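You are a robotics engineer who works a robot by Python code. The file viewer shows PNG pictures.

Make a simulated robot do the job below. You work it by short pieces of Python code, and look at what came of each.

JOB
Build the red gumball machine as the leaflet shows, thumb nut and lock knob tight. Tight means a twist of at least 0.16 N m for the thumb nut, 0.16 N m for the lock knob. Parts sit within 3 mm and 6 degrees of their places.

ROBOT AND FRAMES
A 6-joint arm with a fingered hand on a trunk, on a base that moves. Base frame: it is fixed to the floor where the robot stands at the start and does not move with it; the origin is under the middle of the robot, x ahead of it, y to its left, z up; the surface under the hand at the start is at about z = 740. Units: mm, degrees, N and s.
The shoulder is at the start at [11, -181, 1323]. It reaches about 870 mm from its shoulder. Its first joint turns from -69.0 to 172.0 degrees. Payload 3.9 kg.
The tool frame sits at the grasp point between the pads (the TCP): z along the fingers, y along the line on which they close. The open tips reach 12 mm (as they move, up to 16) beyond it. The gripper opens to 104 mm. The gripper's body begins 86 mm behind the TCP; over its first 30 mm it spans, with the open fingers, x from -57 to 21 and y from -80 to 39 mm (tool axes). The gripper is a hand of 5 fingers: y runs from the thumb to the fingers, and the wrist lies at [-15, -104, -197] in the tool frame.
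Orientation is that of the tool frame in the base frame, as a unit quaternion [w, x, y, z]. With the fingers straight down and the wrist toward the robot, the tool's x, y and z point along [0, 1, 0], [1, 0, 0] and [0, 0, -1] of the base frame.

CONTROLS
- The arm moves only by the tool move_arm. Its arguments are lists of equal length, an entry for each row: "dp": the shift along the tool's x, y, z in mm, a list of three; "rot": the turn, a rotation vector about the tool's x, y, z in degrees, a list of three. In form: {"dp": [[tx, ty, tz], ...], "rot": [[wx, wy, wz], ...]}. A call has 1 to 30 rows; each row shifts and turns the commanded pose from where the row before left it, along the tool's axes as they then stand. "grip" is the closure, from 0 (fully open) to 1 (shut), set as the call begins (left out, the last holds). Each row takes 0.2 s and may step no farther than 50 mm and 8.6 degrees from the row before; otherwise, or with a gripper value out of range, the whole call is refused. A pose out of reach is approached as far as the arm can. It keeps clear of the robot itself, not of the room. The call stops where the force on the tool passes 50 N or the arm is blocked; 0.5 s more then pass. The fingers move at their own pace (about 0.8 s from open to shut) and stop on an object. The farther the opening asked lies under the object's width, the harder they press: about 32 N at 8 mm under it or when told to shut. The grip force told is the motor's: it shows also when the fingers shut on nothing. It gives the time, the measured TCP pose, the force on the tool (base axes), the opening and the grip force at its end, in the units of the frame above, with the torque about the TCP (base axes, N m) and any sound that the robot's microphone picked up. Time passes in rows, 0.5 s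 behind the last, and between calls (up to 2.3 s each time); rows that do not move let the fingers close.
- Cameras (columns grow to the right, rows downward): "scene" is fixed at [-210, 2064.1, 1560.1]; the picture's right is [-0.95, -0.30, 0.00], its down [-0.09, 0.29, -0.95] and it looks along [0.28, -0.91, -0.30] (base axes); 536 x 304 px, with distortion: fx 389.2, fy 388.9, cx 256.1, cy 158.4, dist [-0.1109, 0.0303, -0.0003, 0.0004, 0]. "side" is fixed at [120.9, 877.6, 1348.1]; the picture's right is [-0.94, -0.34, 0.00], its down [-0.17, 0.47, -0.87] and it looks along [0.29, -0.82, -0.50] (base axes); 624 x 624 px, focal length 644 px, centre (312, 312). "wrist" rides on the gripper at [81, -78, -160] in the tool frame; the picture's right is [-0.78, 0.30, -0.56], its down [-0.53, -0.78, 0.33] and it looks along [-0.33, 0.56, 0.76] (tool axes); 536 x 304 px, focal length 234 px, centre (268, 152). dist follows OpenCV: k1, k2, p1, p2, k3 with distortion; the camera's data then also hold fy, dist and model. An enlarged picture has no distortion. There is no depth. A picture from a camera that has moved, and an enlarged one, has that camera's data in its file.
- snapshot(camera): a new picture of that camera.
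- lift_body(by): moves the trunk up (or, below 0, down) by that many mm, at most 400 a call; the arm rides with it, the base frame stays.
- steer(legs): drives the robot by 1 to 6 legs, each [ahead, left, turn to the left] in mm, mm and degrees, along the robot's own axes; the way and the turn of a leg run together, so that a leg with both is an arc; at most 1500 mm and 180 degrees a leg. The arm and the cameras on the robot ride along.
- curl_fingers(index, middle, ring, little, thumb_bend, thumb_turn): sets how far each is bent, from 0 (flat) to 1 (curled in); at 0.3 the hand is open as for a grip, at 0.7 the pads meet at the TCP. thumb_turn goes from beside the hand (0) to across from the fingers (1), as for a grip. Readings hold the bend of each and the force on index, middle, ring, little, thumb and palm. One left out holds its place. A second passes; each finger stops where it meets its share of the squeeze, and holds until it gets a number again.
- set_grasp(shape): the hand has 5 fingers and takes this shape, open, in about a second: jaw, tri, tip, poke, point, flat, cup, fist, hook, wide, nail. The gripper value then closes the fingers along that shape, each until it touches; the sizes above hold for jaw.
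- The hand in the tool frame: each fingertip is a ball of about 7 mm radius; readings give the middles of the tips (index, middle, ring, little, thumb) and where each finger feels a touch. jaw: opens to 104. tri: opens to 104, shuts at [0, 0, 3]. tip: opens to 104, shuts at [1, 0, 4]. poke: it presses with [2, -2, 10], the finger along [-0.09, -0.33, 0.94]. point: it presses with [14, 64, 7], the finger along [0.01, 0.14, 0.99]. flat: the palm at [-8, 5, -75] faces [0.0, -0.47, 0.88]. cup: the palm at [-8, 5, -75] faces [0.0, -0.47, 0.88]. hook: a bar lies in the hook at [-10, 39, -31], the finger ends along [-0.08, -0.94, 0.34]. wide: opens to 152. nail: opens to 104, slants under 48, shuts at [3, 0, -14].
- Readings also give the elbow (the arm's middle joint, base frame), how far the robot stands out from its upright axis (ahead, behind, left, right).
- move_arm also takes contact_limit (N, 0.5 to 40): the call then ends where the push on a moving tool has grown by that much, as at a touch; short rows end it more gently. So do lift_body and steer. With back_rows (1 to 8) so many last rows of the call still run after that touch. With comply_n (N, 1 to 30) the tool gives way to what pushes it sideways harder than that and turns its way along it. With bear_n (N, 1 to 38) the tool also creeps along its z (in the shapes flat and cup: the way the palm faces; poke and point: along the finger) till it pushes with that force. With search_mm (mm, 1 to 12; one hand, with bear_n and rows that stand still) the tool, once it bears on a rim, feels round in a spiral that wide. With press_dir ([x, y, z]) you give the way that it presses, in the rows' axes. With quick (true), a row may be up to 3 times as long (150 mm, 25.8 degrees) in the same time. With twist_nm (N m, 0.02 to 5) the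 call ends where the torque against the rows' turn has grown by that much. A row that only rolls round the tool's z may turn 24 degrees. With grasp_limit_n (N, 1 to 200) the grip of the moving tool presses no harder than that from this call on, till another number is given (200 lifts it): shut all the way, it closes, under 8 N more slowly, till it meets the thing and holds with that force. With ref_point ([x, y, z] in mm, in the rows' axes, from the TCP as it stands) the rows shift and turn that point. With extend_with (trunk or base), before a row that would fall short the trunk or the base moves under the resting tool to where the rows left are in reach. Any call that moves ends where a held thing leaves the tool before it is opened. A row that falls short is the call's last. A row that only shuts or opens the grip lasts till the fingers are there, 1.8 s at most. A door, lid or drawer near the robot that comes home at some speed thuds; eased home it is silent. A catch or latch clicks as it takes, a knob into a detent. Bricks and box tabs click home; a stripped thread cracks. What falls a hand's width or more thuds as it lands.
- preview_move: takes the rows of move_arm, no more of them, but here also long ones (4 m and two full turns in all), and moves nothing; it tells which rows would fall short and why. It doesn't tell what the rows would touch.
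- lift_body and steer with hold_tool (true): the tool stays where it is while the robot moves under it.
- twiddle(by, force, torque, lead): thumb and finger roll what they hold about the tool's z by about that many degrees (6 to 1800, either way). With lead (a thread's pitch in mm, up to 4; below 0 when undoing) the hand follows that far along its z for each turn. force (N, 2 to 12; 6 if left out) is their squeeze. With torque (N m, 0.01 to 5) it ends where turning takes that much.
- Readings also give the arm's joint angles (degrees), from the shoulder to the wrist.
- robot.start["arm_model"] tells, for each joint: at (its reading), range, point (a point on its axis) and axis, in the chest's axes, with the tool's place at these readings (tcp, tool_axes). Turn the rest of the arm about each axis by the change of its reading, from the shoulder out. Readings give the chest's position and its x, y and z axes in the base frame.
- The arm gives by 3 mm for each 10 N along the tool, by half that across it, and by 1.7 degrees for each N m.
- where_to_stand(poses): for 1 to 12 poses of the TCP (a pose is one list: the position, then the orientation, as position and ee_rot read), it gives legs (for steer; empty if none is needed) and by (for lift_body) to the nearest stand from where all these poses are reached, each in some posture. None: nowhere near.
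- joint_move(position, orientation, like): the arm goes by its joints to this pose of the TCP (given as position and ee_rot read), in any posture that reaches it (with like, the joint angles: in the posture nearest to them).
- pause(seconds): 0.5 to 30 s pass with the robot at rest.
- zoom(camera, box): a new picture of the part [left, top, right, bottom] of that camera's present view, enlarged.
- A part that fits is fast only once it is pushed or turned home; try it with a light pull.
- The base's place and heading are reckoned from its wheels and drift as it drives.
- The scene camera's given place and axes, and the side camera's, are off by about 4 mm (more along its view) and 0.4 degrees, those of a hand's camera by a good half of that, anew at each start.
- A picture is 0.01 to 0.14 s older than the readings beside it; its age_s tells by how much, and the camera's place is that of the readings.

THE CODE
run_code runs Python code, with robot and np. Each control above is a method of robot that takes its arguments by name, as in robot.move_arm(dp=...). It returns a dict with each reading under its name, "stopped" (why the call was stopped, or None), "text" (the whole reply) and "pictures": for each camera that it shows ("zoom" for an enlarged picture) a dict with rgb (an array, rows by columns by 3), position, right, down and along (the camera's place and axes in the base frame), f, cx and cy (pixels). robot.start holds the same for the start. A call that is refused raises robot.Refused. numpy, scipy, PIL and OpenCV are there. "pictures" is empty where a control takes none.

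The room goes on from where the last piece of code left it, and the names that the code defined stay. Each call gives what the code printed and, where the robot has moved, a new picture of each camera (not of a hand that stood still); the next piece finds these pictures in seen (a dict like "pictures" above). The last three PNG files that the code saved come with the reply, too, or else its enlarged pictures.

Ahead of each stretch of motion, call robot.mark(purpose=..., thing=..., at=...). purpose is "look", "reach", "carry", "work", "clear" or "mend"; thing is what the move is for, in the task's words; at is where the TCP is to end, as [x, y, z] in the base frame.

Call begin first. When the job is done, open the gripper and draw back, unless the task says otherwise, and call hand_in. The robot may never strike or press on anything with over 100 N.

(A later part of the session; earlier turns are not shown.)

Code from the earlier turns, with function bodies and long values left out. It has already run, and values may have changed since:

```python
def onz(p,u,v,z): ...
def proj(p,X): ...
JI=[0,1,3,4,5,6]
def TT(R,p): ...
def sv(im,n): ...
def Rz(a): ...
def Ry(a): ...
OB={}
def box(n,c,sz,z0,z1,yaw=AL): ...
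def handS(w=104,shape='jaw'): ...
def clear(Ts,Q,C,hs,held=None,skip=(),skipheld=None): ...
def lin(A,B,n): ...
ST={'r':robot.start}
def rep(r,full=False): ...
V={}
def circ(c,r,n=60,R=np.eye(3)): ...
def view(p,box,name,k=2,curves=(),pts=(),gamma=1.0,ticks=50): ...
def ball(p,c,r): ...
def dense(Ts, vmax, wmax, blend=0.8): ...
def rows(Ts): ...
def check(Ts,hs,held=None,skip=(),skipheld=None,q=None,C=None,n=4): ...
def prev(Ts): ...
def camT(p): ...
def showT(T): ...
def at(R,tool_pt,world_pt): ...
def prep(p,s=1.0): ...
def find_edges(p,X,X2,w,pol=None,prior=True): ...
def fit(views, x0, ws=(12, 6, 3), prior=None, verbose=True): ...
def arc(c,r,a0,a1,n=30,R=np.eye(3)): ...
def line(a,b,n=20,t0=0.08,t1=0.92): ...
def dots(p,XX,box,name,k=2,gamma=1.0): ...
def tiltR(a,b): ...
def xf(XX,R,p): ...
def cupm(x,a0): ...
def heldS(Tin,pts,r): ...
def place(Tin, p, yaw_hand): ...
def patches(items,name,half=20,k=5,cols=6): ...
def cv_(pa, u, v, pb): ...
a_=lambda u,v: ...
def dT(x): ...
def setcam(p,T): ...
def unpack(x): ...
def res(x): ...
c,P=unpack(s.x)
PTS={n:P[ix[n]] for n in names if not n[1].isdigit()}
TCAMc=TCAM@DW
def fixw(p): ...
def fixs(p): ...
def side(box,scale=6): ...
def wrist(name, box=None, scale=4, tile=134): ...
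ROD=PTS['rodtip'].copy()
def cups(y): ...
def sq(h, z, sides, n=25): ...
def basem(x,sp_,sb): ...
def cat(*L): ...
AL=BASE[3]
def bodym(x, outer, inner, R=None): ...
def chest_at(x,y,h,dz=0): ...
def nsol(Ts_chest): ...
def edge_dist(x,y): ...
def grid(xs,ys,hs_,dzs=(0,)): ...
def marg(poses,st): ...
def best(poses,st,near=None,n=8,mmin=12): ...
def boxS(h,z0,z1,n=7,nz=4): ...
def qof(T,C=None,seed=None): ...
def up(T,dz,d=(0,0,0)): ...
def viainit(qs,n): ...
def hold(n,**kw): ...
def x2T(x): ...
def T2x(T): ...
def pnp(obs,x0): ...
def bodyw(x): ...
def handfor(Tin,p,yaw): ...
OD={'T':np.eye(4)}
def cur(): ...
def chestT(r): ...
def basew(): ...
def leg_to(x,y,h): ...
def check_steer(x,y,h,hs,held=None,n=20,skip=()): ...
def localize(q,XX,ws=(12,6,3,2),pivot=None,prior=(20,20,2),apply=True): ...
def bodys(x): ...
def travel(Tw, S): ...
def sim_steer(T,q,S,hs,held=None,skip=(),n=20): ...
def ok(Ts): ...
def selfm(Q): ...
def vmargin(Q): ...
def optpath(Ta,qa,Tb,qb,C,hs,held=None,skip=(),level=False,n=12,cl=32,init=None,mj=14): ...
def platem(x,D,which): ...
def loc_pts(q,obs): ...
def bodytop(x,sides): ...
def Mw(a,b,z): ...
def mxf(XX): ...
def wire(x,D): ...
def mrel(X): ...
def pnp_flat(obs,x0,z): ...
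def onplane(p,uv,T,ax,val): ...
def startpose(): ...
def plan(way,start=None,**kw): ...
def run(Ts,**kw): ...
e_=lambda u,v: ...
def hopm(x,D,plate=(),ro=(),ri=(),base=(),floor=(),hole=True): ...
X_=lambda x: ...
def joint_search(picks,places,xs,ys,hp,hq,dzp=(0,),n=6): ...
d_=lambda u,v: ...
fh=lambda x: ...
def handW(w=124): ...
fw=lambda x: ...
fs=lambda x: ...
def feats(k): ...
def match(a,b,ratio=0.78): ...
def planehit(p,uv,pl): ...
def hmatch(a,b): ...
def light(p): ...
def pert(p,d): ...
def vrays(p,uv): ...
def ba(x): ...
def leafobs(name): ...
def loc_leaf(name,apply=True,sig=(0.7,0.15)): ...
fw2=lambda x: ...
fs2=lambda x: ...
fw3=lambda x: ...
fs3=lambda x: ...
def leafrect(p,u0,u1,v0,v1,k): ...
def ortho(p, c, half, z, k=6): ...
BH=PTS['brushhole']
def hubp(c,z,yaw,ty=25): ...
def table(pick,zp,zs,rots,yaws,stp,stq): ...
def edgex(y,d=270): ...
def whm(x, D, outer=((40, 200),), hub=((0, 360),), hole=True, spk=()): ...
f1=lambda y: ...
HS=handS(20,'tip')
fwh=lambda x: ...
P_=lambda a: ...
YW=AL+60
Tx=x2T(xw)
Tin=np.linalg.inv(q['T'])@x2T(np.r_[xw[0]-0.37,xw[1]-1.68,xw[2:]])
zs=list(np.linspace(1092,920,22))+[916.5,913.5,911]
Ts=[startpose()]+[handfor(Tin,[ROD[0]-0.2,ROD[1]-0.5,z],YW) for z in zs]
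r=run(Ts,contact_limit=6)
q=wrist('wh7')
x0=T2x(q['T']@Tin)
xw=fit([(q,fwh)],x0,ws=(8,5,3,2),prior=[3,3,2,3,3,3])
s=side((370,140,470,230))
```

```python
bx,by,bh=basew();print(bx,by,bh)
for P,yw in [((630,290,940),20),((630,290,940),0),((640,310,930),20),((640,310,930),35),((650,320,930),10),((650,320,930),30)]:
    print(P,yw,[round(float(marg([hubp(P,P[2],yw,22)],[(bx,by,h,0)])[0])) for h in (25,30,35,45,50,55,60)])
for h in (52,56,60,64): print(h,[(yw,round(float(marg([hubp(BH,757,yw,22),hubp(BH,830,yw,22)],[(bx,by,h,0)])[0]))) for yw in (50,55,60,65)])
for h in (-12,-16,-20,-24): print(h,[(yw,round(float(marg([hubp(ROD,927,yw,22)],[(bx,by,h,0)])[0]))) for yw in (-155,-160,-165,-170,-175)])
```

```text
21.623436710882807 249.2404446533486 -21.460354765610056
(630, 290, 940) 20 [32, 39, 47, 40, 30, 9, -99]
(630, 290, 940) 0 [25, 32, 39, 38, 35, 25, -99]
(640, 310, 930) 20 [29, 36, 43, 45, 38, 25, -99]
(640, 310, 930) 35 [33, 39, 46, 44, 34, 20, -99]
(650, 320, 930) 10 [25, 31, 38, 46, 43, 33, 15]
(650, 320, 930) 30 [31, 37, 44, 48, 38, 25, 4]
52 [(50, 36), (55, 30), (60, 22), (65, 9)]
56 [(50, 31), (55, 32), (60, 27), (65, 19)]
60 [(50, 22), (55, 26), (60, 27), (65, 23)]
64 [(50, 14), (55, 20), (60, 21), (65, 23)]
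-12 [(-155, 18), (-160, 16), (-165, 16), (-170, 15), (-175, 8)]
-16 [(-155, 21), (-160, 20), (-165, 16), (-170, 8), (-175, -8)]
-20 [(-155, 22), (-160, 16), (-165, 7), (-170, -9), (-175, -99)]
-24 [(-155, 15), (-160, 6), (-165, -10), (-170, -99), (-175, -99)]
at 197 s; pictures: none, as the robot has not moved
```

```python
box('whub',Mw(0,0,0)[:2],(22,22),880,914,AL)
Tb_pre=hubp((640,300),938,20,22);S1=(bx,by,bh+53,0);A=travel(Tb_pre,S1);print(A[:3,3])
Tc=cur();R1=Tc.copy();R1[:3,3]+=-Tc[:3,2]*22+[-10,5,8]
R2=TT(Rz(10)@Tc[:3,:3],[322,-330,958])
Ts=plan([R1,R2,A],vmax=32,wmax=7,blend=0.4)
hs=handS(45,'tip');Q=check(Ts,hs,n=6)
cl=[clear([T],None,None,hs,skip=('dring','dring2') if i<2 else ())[0] for i,T in enumerate(Ts)];print(cl,np.array([T[:3,3] for T in Ts]).round())
lg=sim_steer(A,Q[-1],S1,hs)
```

```text
[ 434.  -215.8  941.2]
rows 9 ikerr 0.0 margin 41 maxstep 8 min|q6| 53 qend [ 17.  18.  91.  28. -68.  19.] [(-14.1, 'h:dring', 0), (-14.1, 'h:dring2', 0), (-4.5, 'h:rod', 2), (5.9, 'h:whub', 0), (20.4, 'h:deck', 0), (39.8, 'h:peg2', 0)]
[(5.9, 'h:whub', 0), (10.9, 'h:whub', 0), (-4.5, 'h:rod', 0), (6.2, 'h:rod', 0), (21.8, 'h:rod', 0), (21.3, 'h:rod', 0), (36.6, 'h:dring2', 0), (44.6, 'h:dring2', 0), (60.4, 'h:peg0', 0), (64.7, 'h:peg0', 0)] [[ 333. -399.  911.]
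 [ 326. -397.  925.]
 [ 319. -377.  945.]
 [ 321. -347.  954.]
 [ 334. -318.  956.]
 [ 356. -295.  953.]
 [ 378. -273.  950.]
 [ 401. -250.  946.]
 [ 423. -227.  943.]
 [ 434. -216.  941.]]
steer [ 0.  0. 53.] clear (64.7, 'h:peg0', 0.0) edge 273
at 197 s; pictures: none, as the robot has not moved
```

```python
R1=Tc.copy();R1[:3,3]+=[-34,-4,38]
R2=TT(Rz(10)@Tc[:3,:3],[305,-325,962])
Ts=plan([R1,R2,A],vmax=32,wmax=7,blend=0.35)
Q=check(Ts,hs,n=6)
fine=[Ts[0]]+[T for a,b_ in zip(Ts[:-1],Ts[1:]) for T in lin(a,b_,3)]
cl=[clear([T],None,None,hs,skip=('dring','dring2','whub') if i<5 else ())[0][:2] for i,T in enumerate(fine)];print(cl)
if min(c_[0] for c_ in cl)>5 and ok(Ts):
    robot.mark(purpose='clear',thing='yellow wheel',at=[float(v) for v in A[:3,3]])
    r=hold(1,grip=0.55)
    r=run(Ts)
    q=wrist('wh8');view(q,(0,0,2144,1216),'a.png',k=0.6)
    s=side((370,140,470,230));view(s,(0,0,600,540),'b.png',k=1.7,gamma=0.7)
```

```text
rows 11 ikerr 0.0 margin 41 maxstep 7 min|q6| 53 qend [ 17.  18.  91.  28. -68.  19.] [(-14.1, 'h:dring', 0), (-14.1, 'h:dring2', 0), (5.9, 'h:whub', 0), (6.9, 'h:rod', 3), (20.4, 'h:deck', 0), (39.8, 'h:peg2', 0)]
[(8.5, 'h:rod'), (11.2, 'h:rod'), (14.1, 'h:rod'), (17.0, 'h:rod'), (18.8, 'h:rod'), (11.9, 'h:dring'), (19.3, 'h:dring'), (14.7, 'h:rod'), (9.0, 'h:rod'), (6.9, 'h:rod'), (7.0, 'h:rod'), (10.1, 'h:rod'), (17.0, 'h:rod'), (21.8, 'h:rod'), (26.9, 'h:rod'), (33.4, 'h:rod'), (32.7, 'h:rod'), (33.0, 'h:rod'), (32.4, 'h:rod'), (30.7, 'h:rod'), (30.0, 'h:rod'), (32.0, 'h:rod'), (36.3, 'h:rod'), (38.3, 'h:dring2'), (37.5, 'h:dring2'), (38.9, 'h:dring2'), (42.4, 'h:dring2'), (47.6, 'h:dring2'), (53.7, 'h:dring2'), (60.4, 'h:dring2'), (61.5, 'h:peg0'), (62.2, 'h:peg0'), (63.2, 'h:peg0'), (64.7, 'h:peg0')]
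t198.4 stop: None pos [328.7, -399.3, 911.1] F [-0.6, -0.7, 1.0] M [-0.08, -0.01, 0.01] w 53.0 ff 0.0 q [12.8, 31.7, 0.0, 78.7, 15.0, -53.5, 52.1] base [24.3, 251.2, -22.1]
t201.8 stop: None pos [430.3, -218.1, 939.5] F [0.7, 0.0, -0.9] M [0.01, 0.0, 0.01] w 46.7 ff 0.2 q [17.3, 17.2, 0.0, 91.2, 27.7, -67.7, 19.2] base [24.3, 251.2, -22.1]
  err [-0.6  0.4 -2.1] [0.18, 0.18, -0.13]
at 202 s; pictures: scene, wrist, side, a.png, b.png
```

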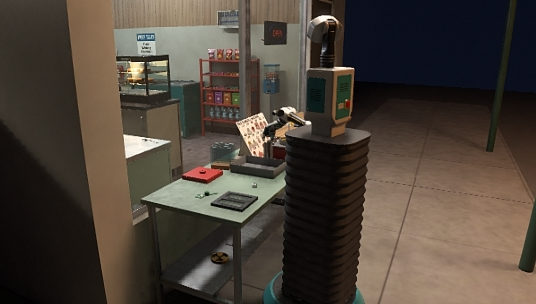

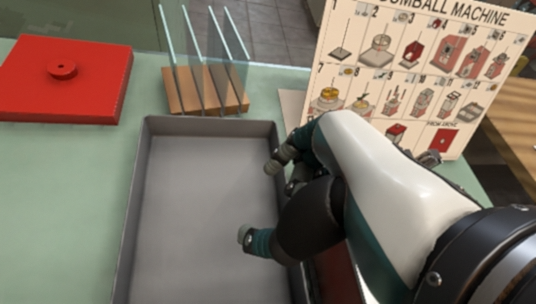

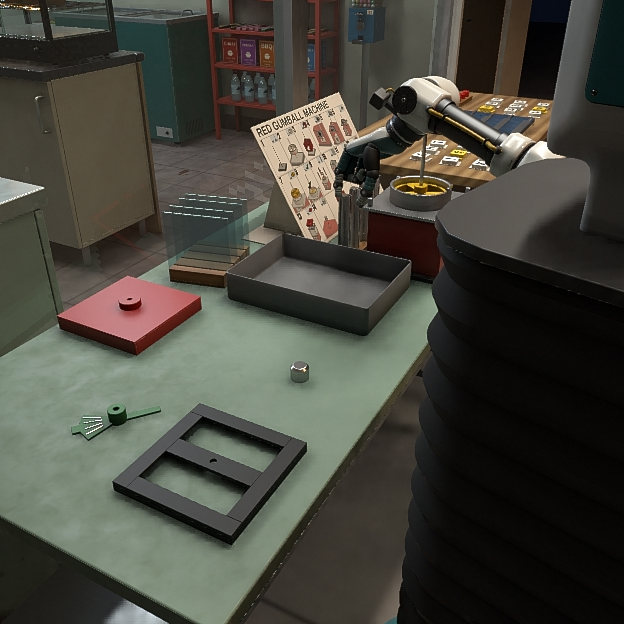

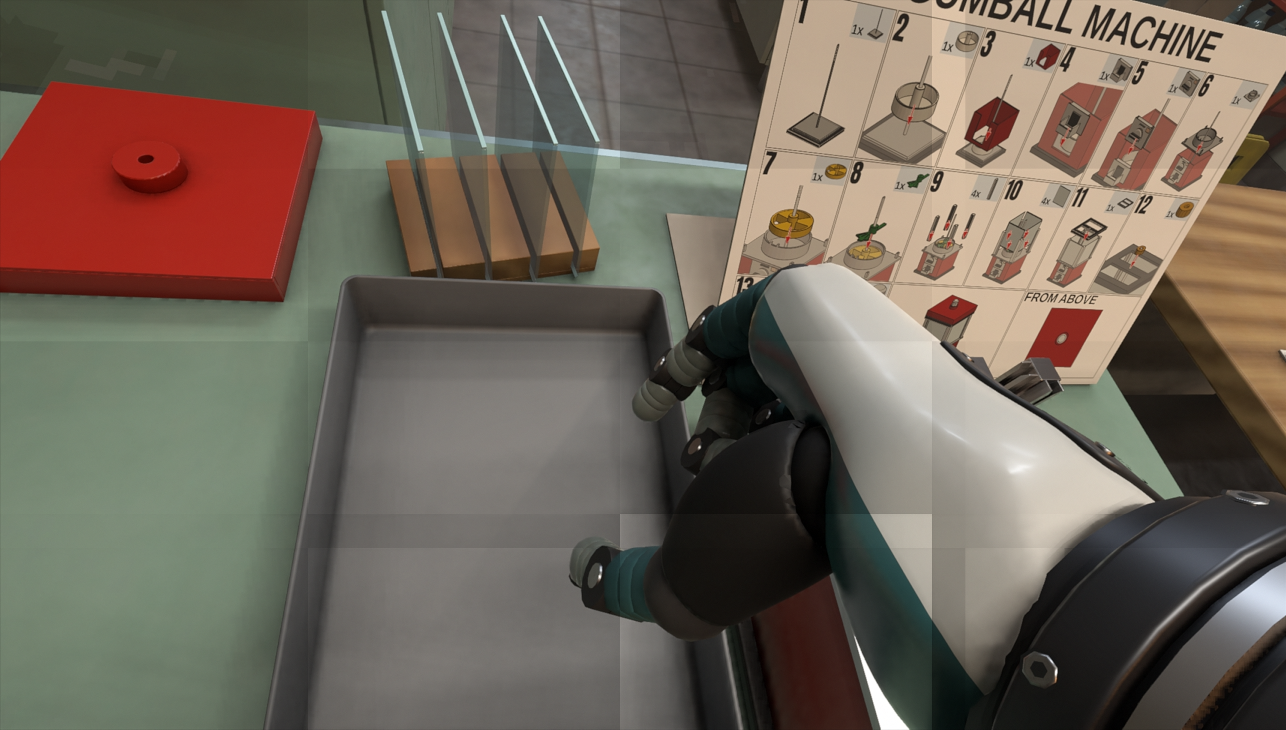

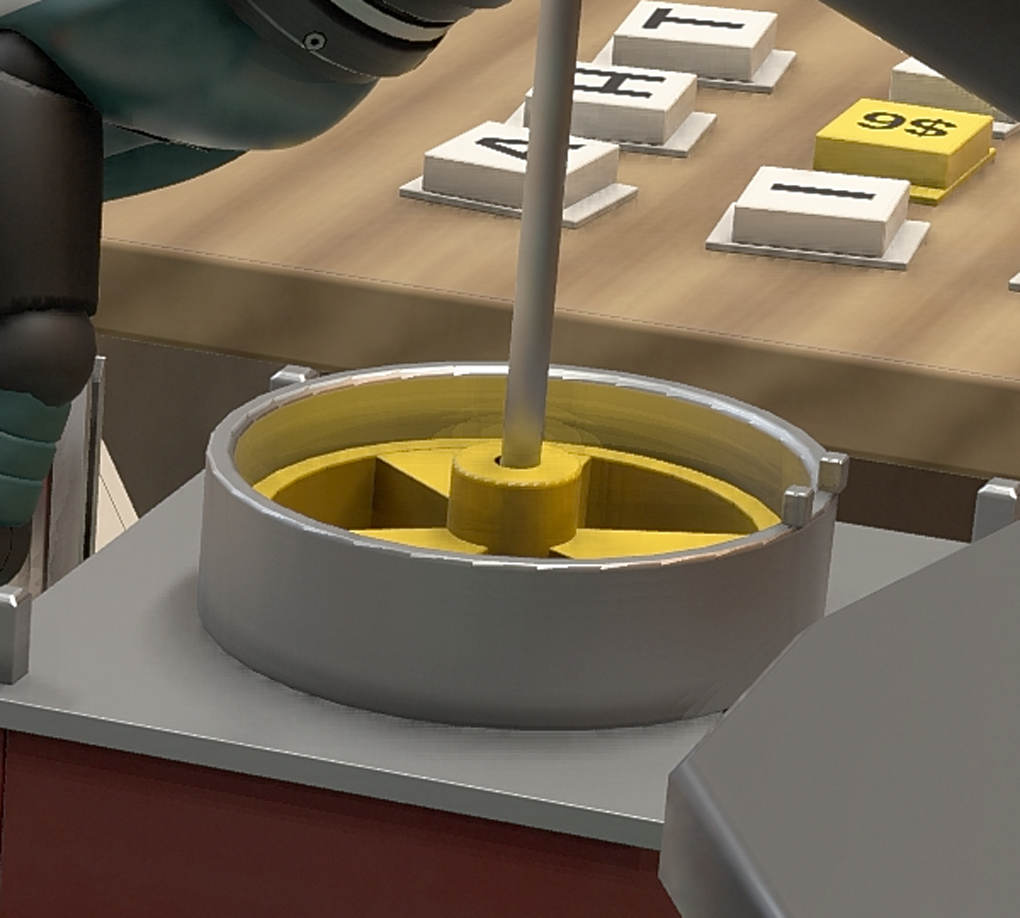

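```python
loc_leaf('wh8')
bx,by,bh=basew()
robot.mark(purpose='reach',thing='green brush',at=[float(v) for v in hubp(BH,757,60,22)[:3,3]])
r=rep(robot.steer(legs=[[0,0,52.0]]));print(cur()[:3,3],basew())
if not r['stopped']:
    r=rep(robot.steer(legs=[[0,0,float(54.5-basew()[2])]],hold_tool=True));print(cur()[:3,3],basew())
    q=wrist('br1');view(q,(0,0,2144,1216),'a.png',k=0.6,pts=[BH,PTS['framehole'],PTS['frameNL'],PTS['frameNR']])
```

```text
leaf n 1661 x [0.17, 1.17, 0.44, -0.03, -0.01, 0.08] med 0.27
t204.6 stop: None pos [646.3, 287.0, 939.4] F [0.4, -0.4, -0.4] M [0.0, 0.05, -0.03] w 46.7 ff 0.2 q [17.3, 17.2, 0.0, 91.2, 27.6, -67.7, 19.2] base [22.2, 254.7, 30.2]
[643.8 293.3 939.8] [ 19.9 254.1  30.8]
t208.3 stop: None pos [646.1, 286.9, 939.1] F [0.7, 0.2, -0.2] M [-0.04, 0.02, 0.02] w 46.7 ff 0.1 q [-35.3, 70.5, 0.0, 104.4, 23.5, -26.3, 88.2] base [27.4, 252.7, 54.1]
[643.1 293.1 938.9] [ 25.1 252.2  54.7]
at 208 s; pictures: scene, wrist, side, a.png
```

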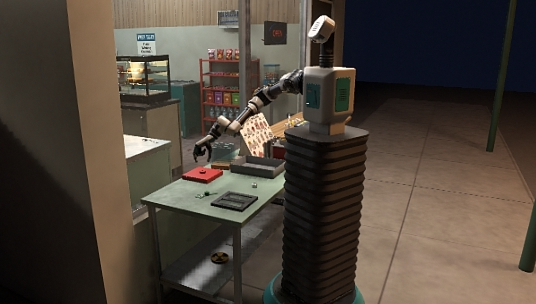

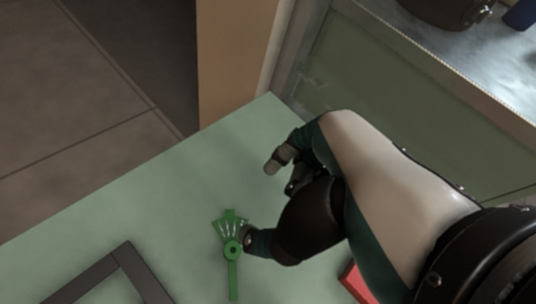

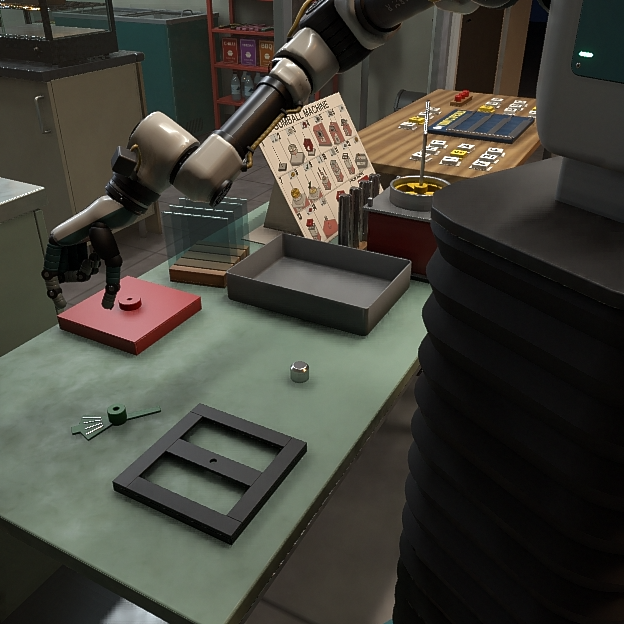

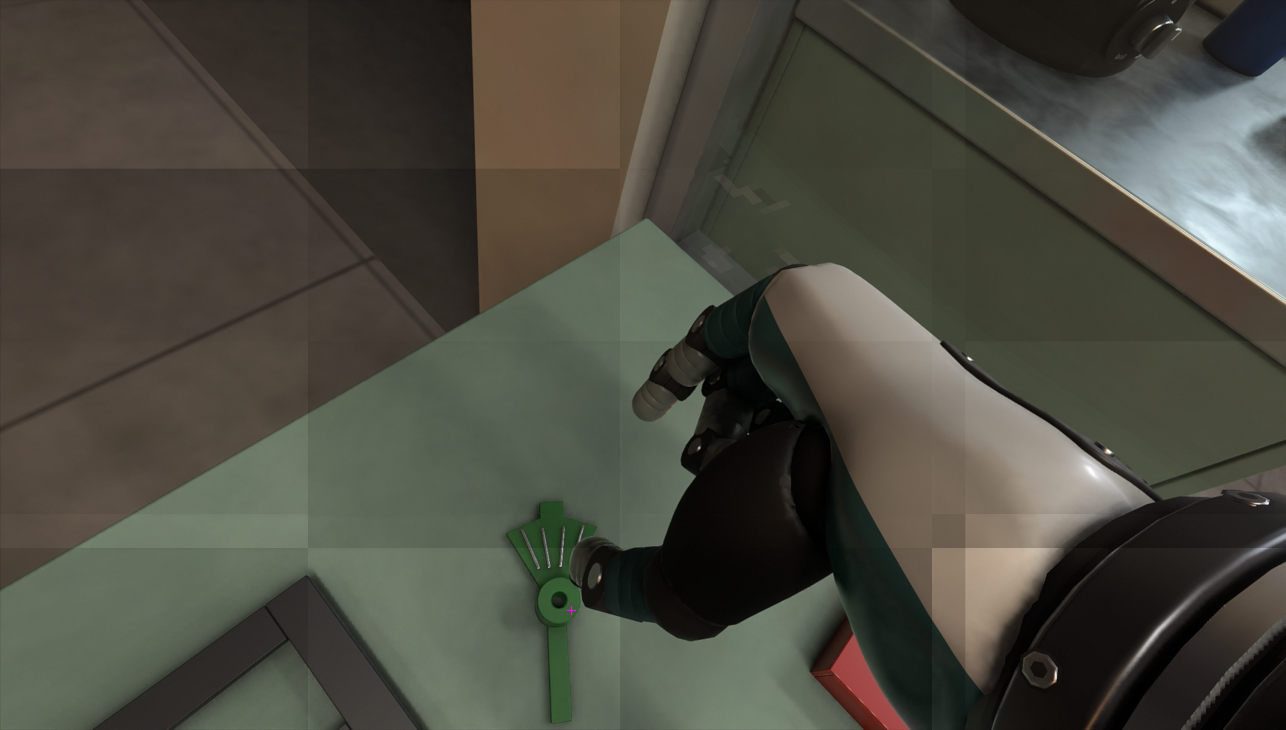

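```python
q=V['br1'];c0=onz(q,559/0.6,600/0.6,763.1);print(c0)
f1=lambda y: cat(arc([y[0],y[1],763.1],y[2],0,360,20))
y=fit([(q,f1)],[c0[0],c0[1],4.6],ws=(6,3,2))
sv(ortho(q,y[:2],80,746,7),'a.png')
bx,by,bh=basew()
```

```text
[627.4 289.1 763.1]
fit [627.58, 288.99, 4.64] sd [0.08, 0.09, 0.06] n 20 med 0.04 inl 1.00
at 208 s; pictures: a.png
```

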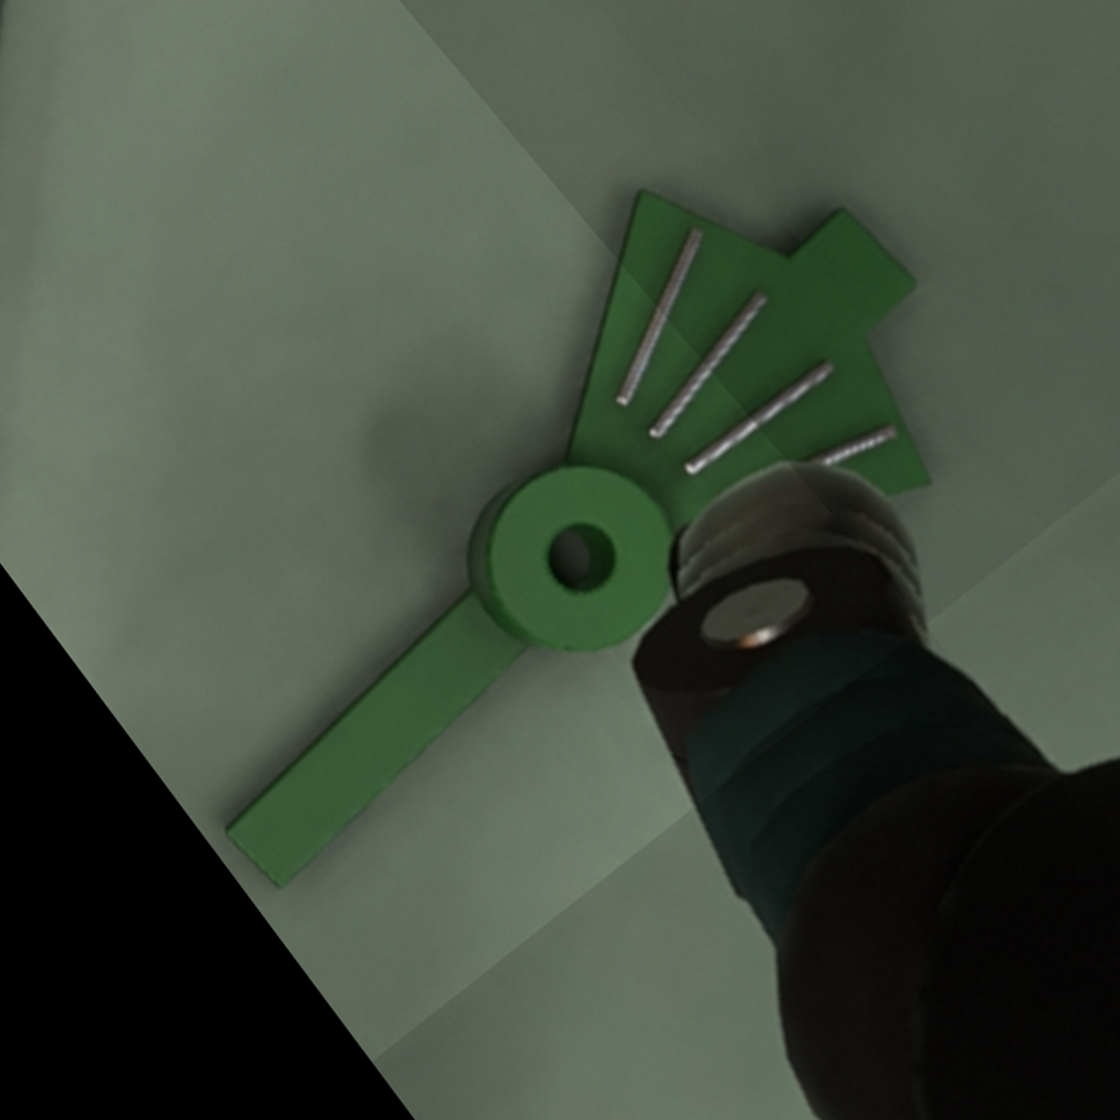

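```python
def regrot(name,seen,true):
    q=V[name];bx,by,bh=basew();th=np.degrees(np.arctan2(true[1]-by,true[0]-bx)-np.arctan2(seen[1]-by,seen[0]-bx))
    D=TT(Rz(th),[bx,by,0])@TT(np.eye(3),[-bx,-by,0]);OD['T']=D@OD['T'];q.update(setcam(q,D@camT(q)));q['T']=D@q['T'];print('regrot',round(th,2));return D
D=regrot('br1',y,BH);BHc=(D@np.r_[y[0],y[1],763.1,1])[:3];print(BHc)
def brm(x,fan=(1,-1),tab=(1,0,-1),tail=(1,0,-1),hub=(),hole=True,zt=-17):
    L=[]
    for s_ in fan: L+=[line([20,s_*13.0,zt],[44,s_*28.6,zt],8,0,1),line([46.2,s_*27,zt],[52.8,s_*10,zt],6,0,1)]
    for s_ in tab: L.append(line([55.5,s_*7.6,zt],[63,s_*7.6,zt],5,0,1) if s_ else line([64.1,-6,zt],[64.1,6,zt],6,0,1))
    for s_ in tail: L.append(line([-60,s_*5.5,zt],[-35,s_*5.5,zt],8,0,1) if s_ else line([-61.4,-4,zt],[-61.4,4,zt],4,0,1))
    L+=[arc([0,0,0],12.5,a,b,int((b-a)/10)) for a,b in hub]
    if hole:L.append(arc([0,0,0],4.6,0,360,20))
    return xf(cat(*L),tiltR(x[4],x[5])@Rz(x[3]),x[:3])
Tg=hubp(BHc,757,60,22)
Ts=plan([up(Tg,55),up(Tg,12)],vmax=34,wmax=7.5,blend=0.4)
Q=check(Ts,handS(45,'tip'),skip=('brush',));print(Q[:,JI].round())
if ok(Ts):
    r=run(Ts)
    q=wrist('br2',box=[134,36,402,304])
    fb=lambda x: brm(x,fan=(1,),tab=(1,0),tail=(1,0,-1))
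    xb=fit([(q,fb)],[*BHc,43.6,0,0],ws=(14,8,4,2),prior=[5,5,1,2,0.1,0.1])
    view(q,(0,200,1072,1072),'a.png',k=1,pts=fb(xb)[0],gamma=0.8)
    T=cur();tp=[(T@np.r_[t,1])[:3] for t in np.array(r['fingertips'])[[0,4]]];print(np.round(tp,1),np.mean(tp,0))
```

```text
regrot -0.91
[628.1 279.4 763.1]
rows 8 ikerr 0.0 margin 30 maxstep 25 min|q6| 26 qend [  8.  42.  54.  89. -54. -45.] [(23.4, 'h:table', 8), (76.4, 'h:frame', 8), (107.6, 'h:lid', 8), (172.4, 'h:lidboss', 8)]
[[-36.  71. 104.  24. -26.  89.]
 [-32.  67. 103.  32. -26.  75.]
 [-27.  63. 100.  48. -27.  49.]
 [-21.  59.  95.  64. -29.  25.]
 [-16.  56.  89.  77. -35.   4.]
 [ -9.  52.  81.  85. -42. -14.]
 [ -2.  48.  71.  89. -50. -30.]
 [  5.  44.  60.  89. -53. -40.]
 [  8.  42.  54.  89. -54. -45.]]
t210.4 stop: None pos [632.1, 284.2, 772.8] F [-0.1, -0.1, 0.8] M [0.02, -0.02, 0.03] w 46.8 ff 0.0 q [7.8, 41.5, 0.0, 53.9, 88.3, -53.8, -44.8] base [27.4, 252.6, 54.0]
  err [ 0.3  1.5 -0. ] [0.24, 0.01, -0.13]
fit [627.41, 277.63, 763.86, 42.98, -0.87, 0.01] sd [0.06, 0.08, 0.23, 0.07, 0.23, 0.07] n 61 med 0.43 inl 0.87
[[644.5 307.3 769.2]
 [612.9 253.6 769.1]] [628.7 280.5 769.2]
at 210 s; pictures: scene, wrist, side, a.png
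```

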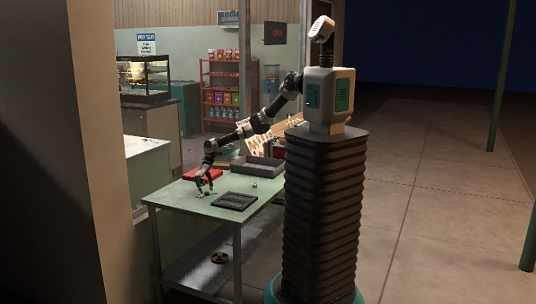

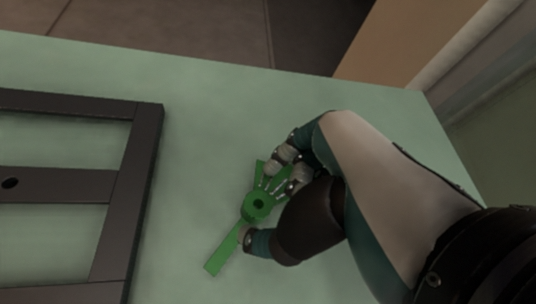

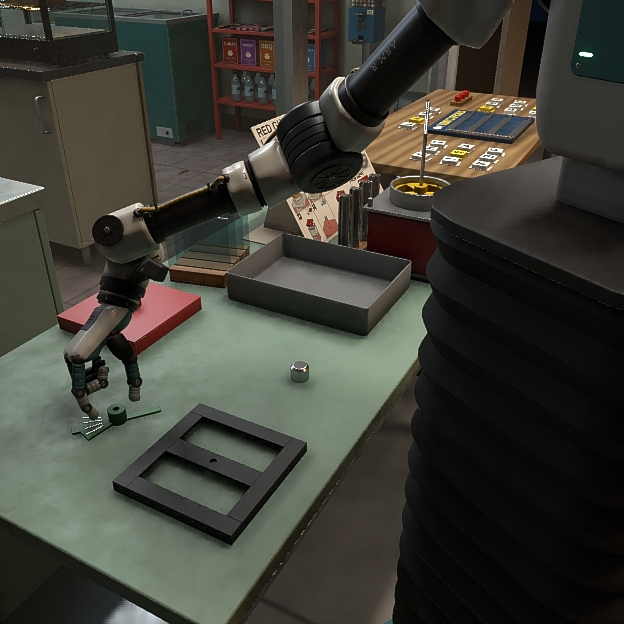

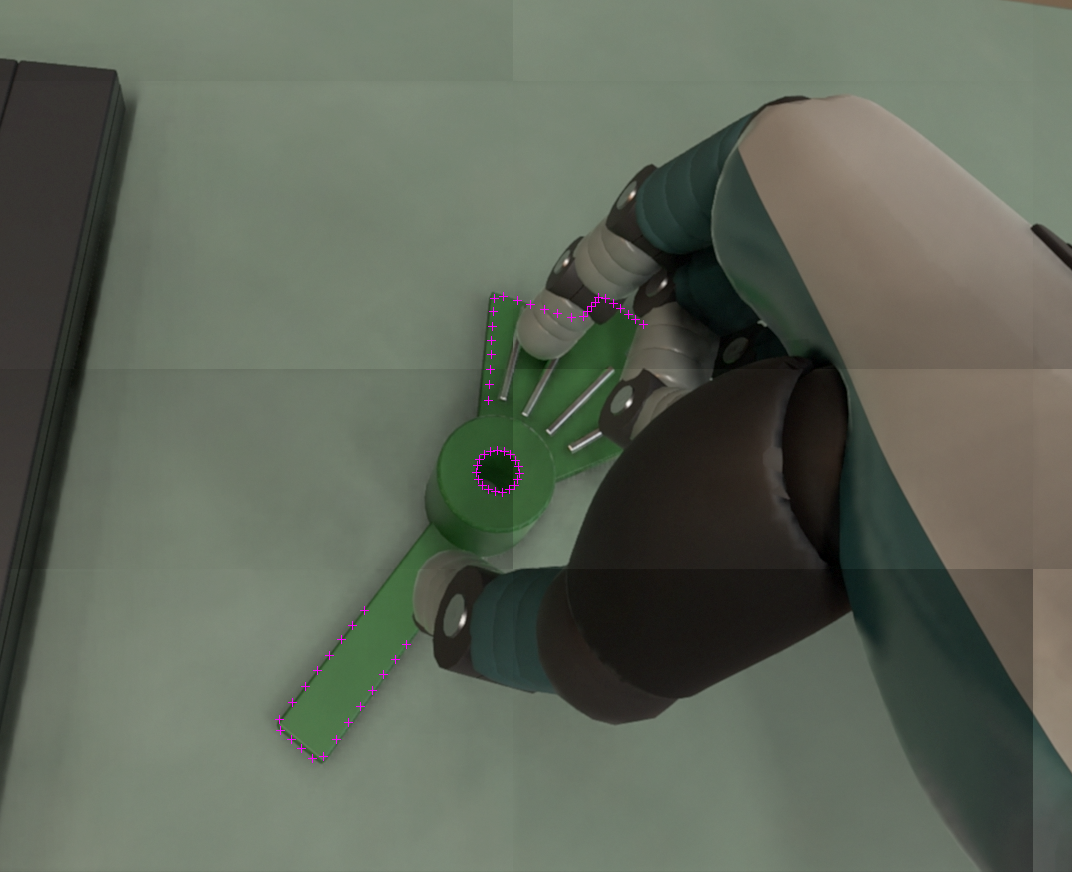

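```python
q=wrist('br2f')  # whole picture, also shows the frame
BHc=np.array([627.5,277.9,763.3])
Tg=at(cur()[:3,:3],[1.2,-0.9,3.4],[BHc[0],BHc[1],757.2])
Ts=[startpose()]+lin(cur(),Tg,3)
r=run(Ts,contact_limit=3)
T=cur();tp=[(T@np.r_[t,1])[:3] for t in np.array(r['fingertips'])[[0,4]]];print(np.round(tp,1),np.mean(tp,0),r['finger forces'],(np.linalg.inv(T)@np.r_[BHc[:2],757.2,1]).round(1))
if np.linalg.norm(np.mean(tp,0)[:2]-BHc[:2])<3:
    r=hold(3,grip=1,grasp_limit_n=14)
    print(r['finger forces'],r['fingertips'],r['touch'])
q=wrist('br3',box=[134,36,402,304]);view(q,(0,300,1072,1072),'a.png',k=1,gamma=0.8)
s=side((55,340,175,450));view(s,(0,0,720,660),'b.png',k=1.3,gamma=0.7)
```

```text
t211.6 stop: None pos [631.7, 280.8, 761.1] F [-0.2, -0.2, 0.4] M [0.0, 0.04, 0.01] w 46.8 ff 0.0 q [9.8, 40.4, 0.0, 49.3, 89.0, -54.1, -48.7] base [27.4, 252.6, 54.0]
  err [-0.7 -0.6  0.8] [-0.07, -0.1, 0.0]
[[643.7 303.5 757.7]
 [612.1 249.8 757.6]] [627.9 276.6 757.7] [0.1, 0.0, 0.0, 0.0, 0.0, 0.0] [ 0.7 -0.   4.   1. ]
t214.3 stop: None pos [631.9, 280.6, 761.1] F [0.3, -0.1, -0.1] M [0.0, -0.02, 0.02] w 18.8 ff 14.0 q [9.8, 40.5, 0.0, 49.3, 88.9, -54.1, -48.6] base [27.4, 252.6, 54.0]
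[12.7, 0.0, 0.1, 0.0, 12.6, 0.0] [[-0.3, 13.4, 4.0], [-7.4, -2.8, -58.2], [-25.8, -6.6, -65.1], [-36.7, -5.9, -69.9], [0.4, -19.4, 2.6]] [[-0.3, 9.7, 3.6], None, None, None, [0.5, -14.6, 2.7]]
at 214 s; pictures: scene, wrist, side, a.png, b.png
```

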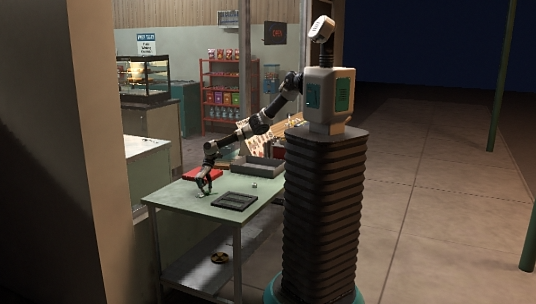

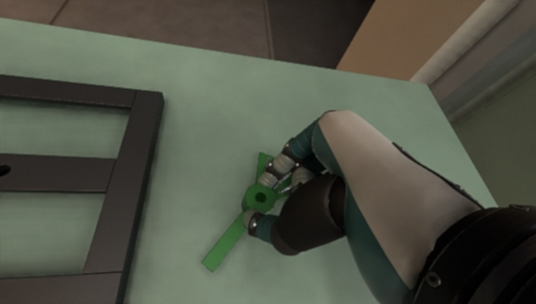

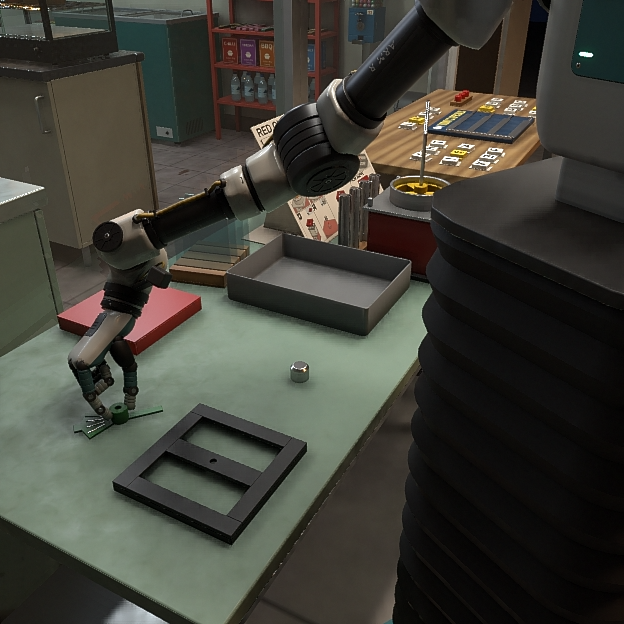

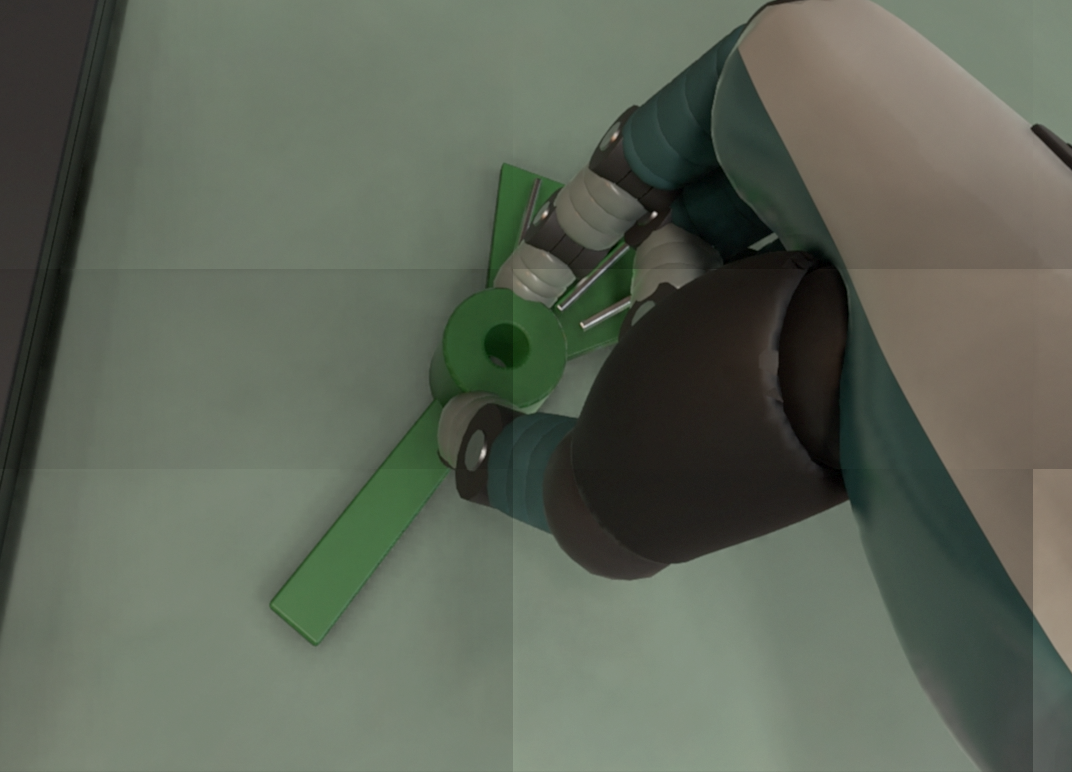

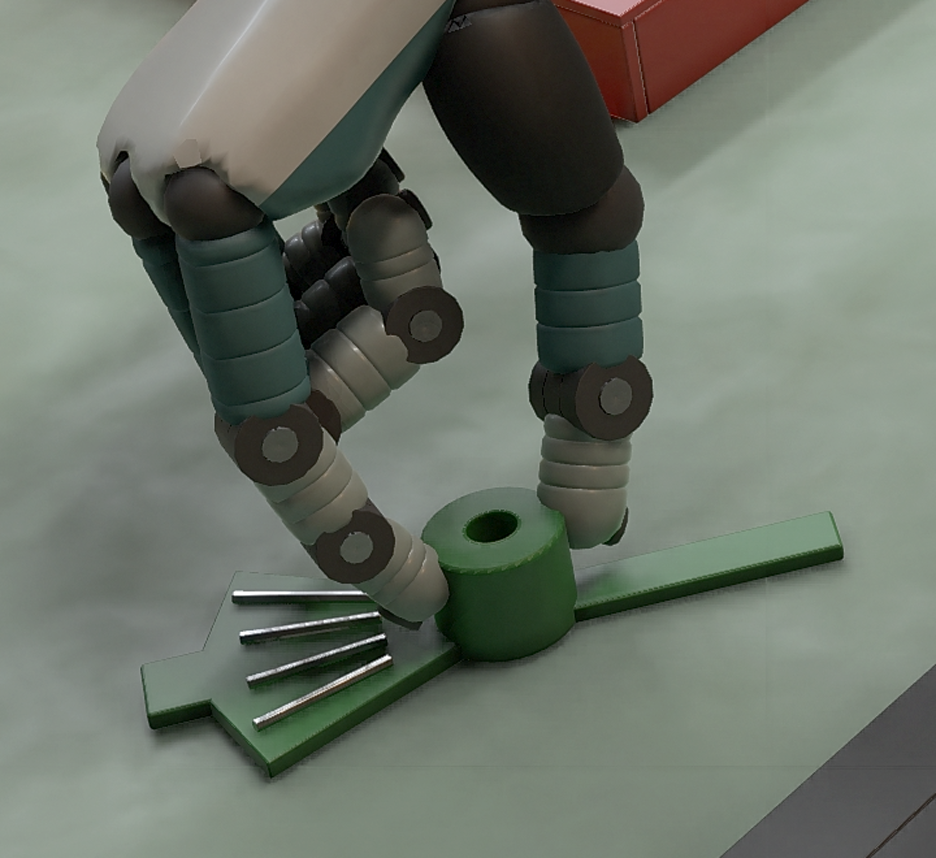

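```python
OB.pop('brush',None)
q=V['br3'];fb=lambda x: brm(x,fan=(1,),tab=(),tail=(1,0,-1),hub=((0,140),))
xb=fit([(q,fb)],[626.3,276,763.3,42,0,0],ws=(14,8,4,2),prior=[5,5,1,4,0.3,0.3])
Tin=np.linalg.inv(q['T'])@x2T(xb)
bp=np.array([[x,0,-18] for x in np.linspace(-58,60,11)]+[[45,26,-18],[45,-26,-18],[30,16,-18],[30,-16,-18],[0,0,-8]]);HELD=heldS(Tin,bp,8);HS=handS(20,'tip')
bx,by,bh=basew();C=chestT(ST['r'])
Tl=hubp((690,290),965,-45,22);qb=qof(Tl);print(qb[JI].round(),marg([Tl],[(bx,by,bh,0)]))
Ta=up(cur(),22);qa=qof(Ta,seed=np.array(ST['r']['joint angles']))
way=optpath(Ta,qa,Tl,qb,C,HS,HELD,level=True,n=10)
Ts=[startpose(),up(cur(),5)]+plan([Ta]+way,start=up(cur(),5),vmax=34,wmax=8)[1:]
print(np.array([T[:3,3] for T in Ts]).round()[::2])
Q=check(Ts,HS,HELD,skip=('table',));print(ok(Ts))
lg=sim_steer(Tl,Q[-1],(bx,by,bh-52,0),HS,HELD)
Te=TT(Rz(-52),[bx,by,0])@TT(np.eye(3),[-bx,-by,0])@Tl;print(Te[:3,3],[round(float(marg([Te],[(bx,by,h,0)])[0])) for h in (2,-5,-10,-15)])
```

```text
fit [626.58, 275.07, 764.09, 43.02, 0.89, 2.39] sd [0.07, 0.07, 0.21, 0.11, 0.24, 0.38] n 71 med 0.42 inl 0.86
[  3.  33.  99.  -7. -89. 108.] [25.8]
[[630. 277. 761.]
 [633. 280. 781.]
 [651. 292. 814.]
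 [668. 300. 842.]
 [680. 303. 869.]
 [687. 302. 896.]
 [690. 299. 922.]
 [690. 293. 948.]
 [689. 288. 968.]]
rows 16 ikerr 0.0 margin 26 maxstep 17 min|q6| 35 qend [  3.  33.  99.  -7. -89. 108.] [(46.4, 'p:frame', 0), (79.9, 'h:frame', 0), (97.2, 'h:lid', 0), (149.1, 'p:lid', 0)]
True
steer [  0.   0. -52.] clear (53.0, 'p:peg0', 1.0) edge 269
[ 462.7 -249.   968.2] [26, 29, 32, 29]
at 214 s; pictures: scene, wrist, side
```

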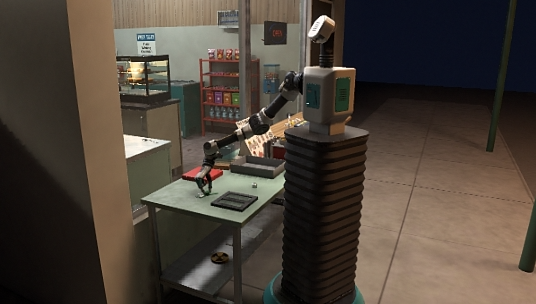

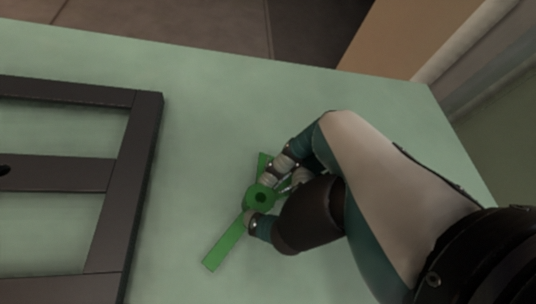

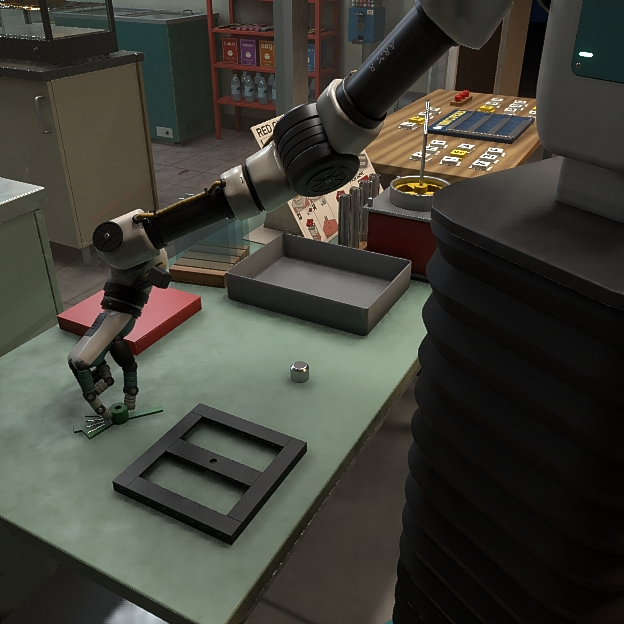

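```python
robot.mark(purpose='carry',thing='green brush',at=[float(v) for v in hubp(ROD,928,-171,22)[:3,3]])
r=run(Ts);print(r['finger forces'])
if r['finger forces'][4]>8:
    r=rep(robot.steer(legs=[[0,0,-53.0]]));print(cur()[:3,3],basew())
    r=rep(robot.steer(legs=[[0,0,float(-13.5-basew()[2])]],hold_tool=True));print(cur()[:3,3],basew(),r['finger forces'])
    q=wrist('br5');loc_leaf('br5');q=V['br5'];q0=setcam(light(q),q['T']@TCAMc);x0=T2x(q['T']@Tin);print(x0.round(1))
    view(q,(0,0,2144,1216),'a.png',k=0.6,curves=[np.array([ROD,ROD-[0,0,200]]),circ([336.1,-396.2,914.5],61.8)])
    view(q0,(750,550,1300,1150),'c.png',k=2,pts=fb(x0)[0])
    uv=proj(c['side'],x0[:3])/ (c['side']['rgb'].shape[1]/624)
    s=side((int(uv[0])-45,int(uv[1])-35,int(uv[0])+45,int(uv[1])+35));V['br5s']=s;view(s,(0,0,540,420),'b.png',k=2,gamma=0.7,pts=brm(x0)[0])
```

```text
t217.9 stop: None pos [691.9, 293.1, 968.0] F [0.4, -0.1, 0.1] M [0.01, 0.0, -0.02] w 18.9 ff 14.0 q [2.9, 32.6, 0.0, 99.2, -7.7, -89.5, 107.1] base [27.4, 252.6, 54.0]
  err [ 0.2  0.3 -0.4] [-0.04, 0.24, 0.17]
[14.0, 0.0, 0.0, 0.0, 14.0, 0.0]
t220.8 stop: None pos [443.0, -267.9, 968.3] F [-0.4, 0.5, -0.5] M [-0.02, 0.04, 0.03] w 18.7 ff 13.8 q [3.0, 32.4, 0.0, 99.1, -8.1, -89.5, 107.2] base [23.4, 253.3, -0.8]
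[ 438.5 -271.1  968. ] [ 21.1 252.8  -1.1]
t223.5 stop: None pos [441.9, -269.2, 968.7] F [-0.5, 1.1, -0.5] M [-0.01, 0.01, 0.02] w 18.9 ff 13.7 q [18.6, 12.3, 0.0, 87.4, -23.5, -82.9, 90.1] base [23.2, 253.2, -13.5]
[ 436.7 -272.   968.4] [ 20.9 252.7 -13.8] [13.8, 0.0, 0.0, 0.0, 13.8, 0.0]
leaf n 966 x [5.34, 4.62, -0.57, 0.66, 0.12, 0.08] med 0.33
[ 444.2 -264.8  971.8 -116.     0.3   -2.4]
at 224 s; pictures: scene, wrist, side, a.png, c.png, b.png
```

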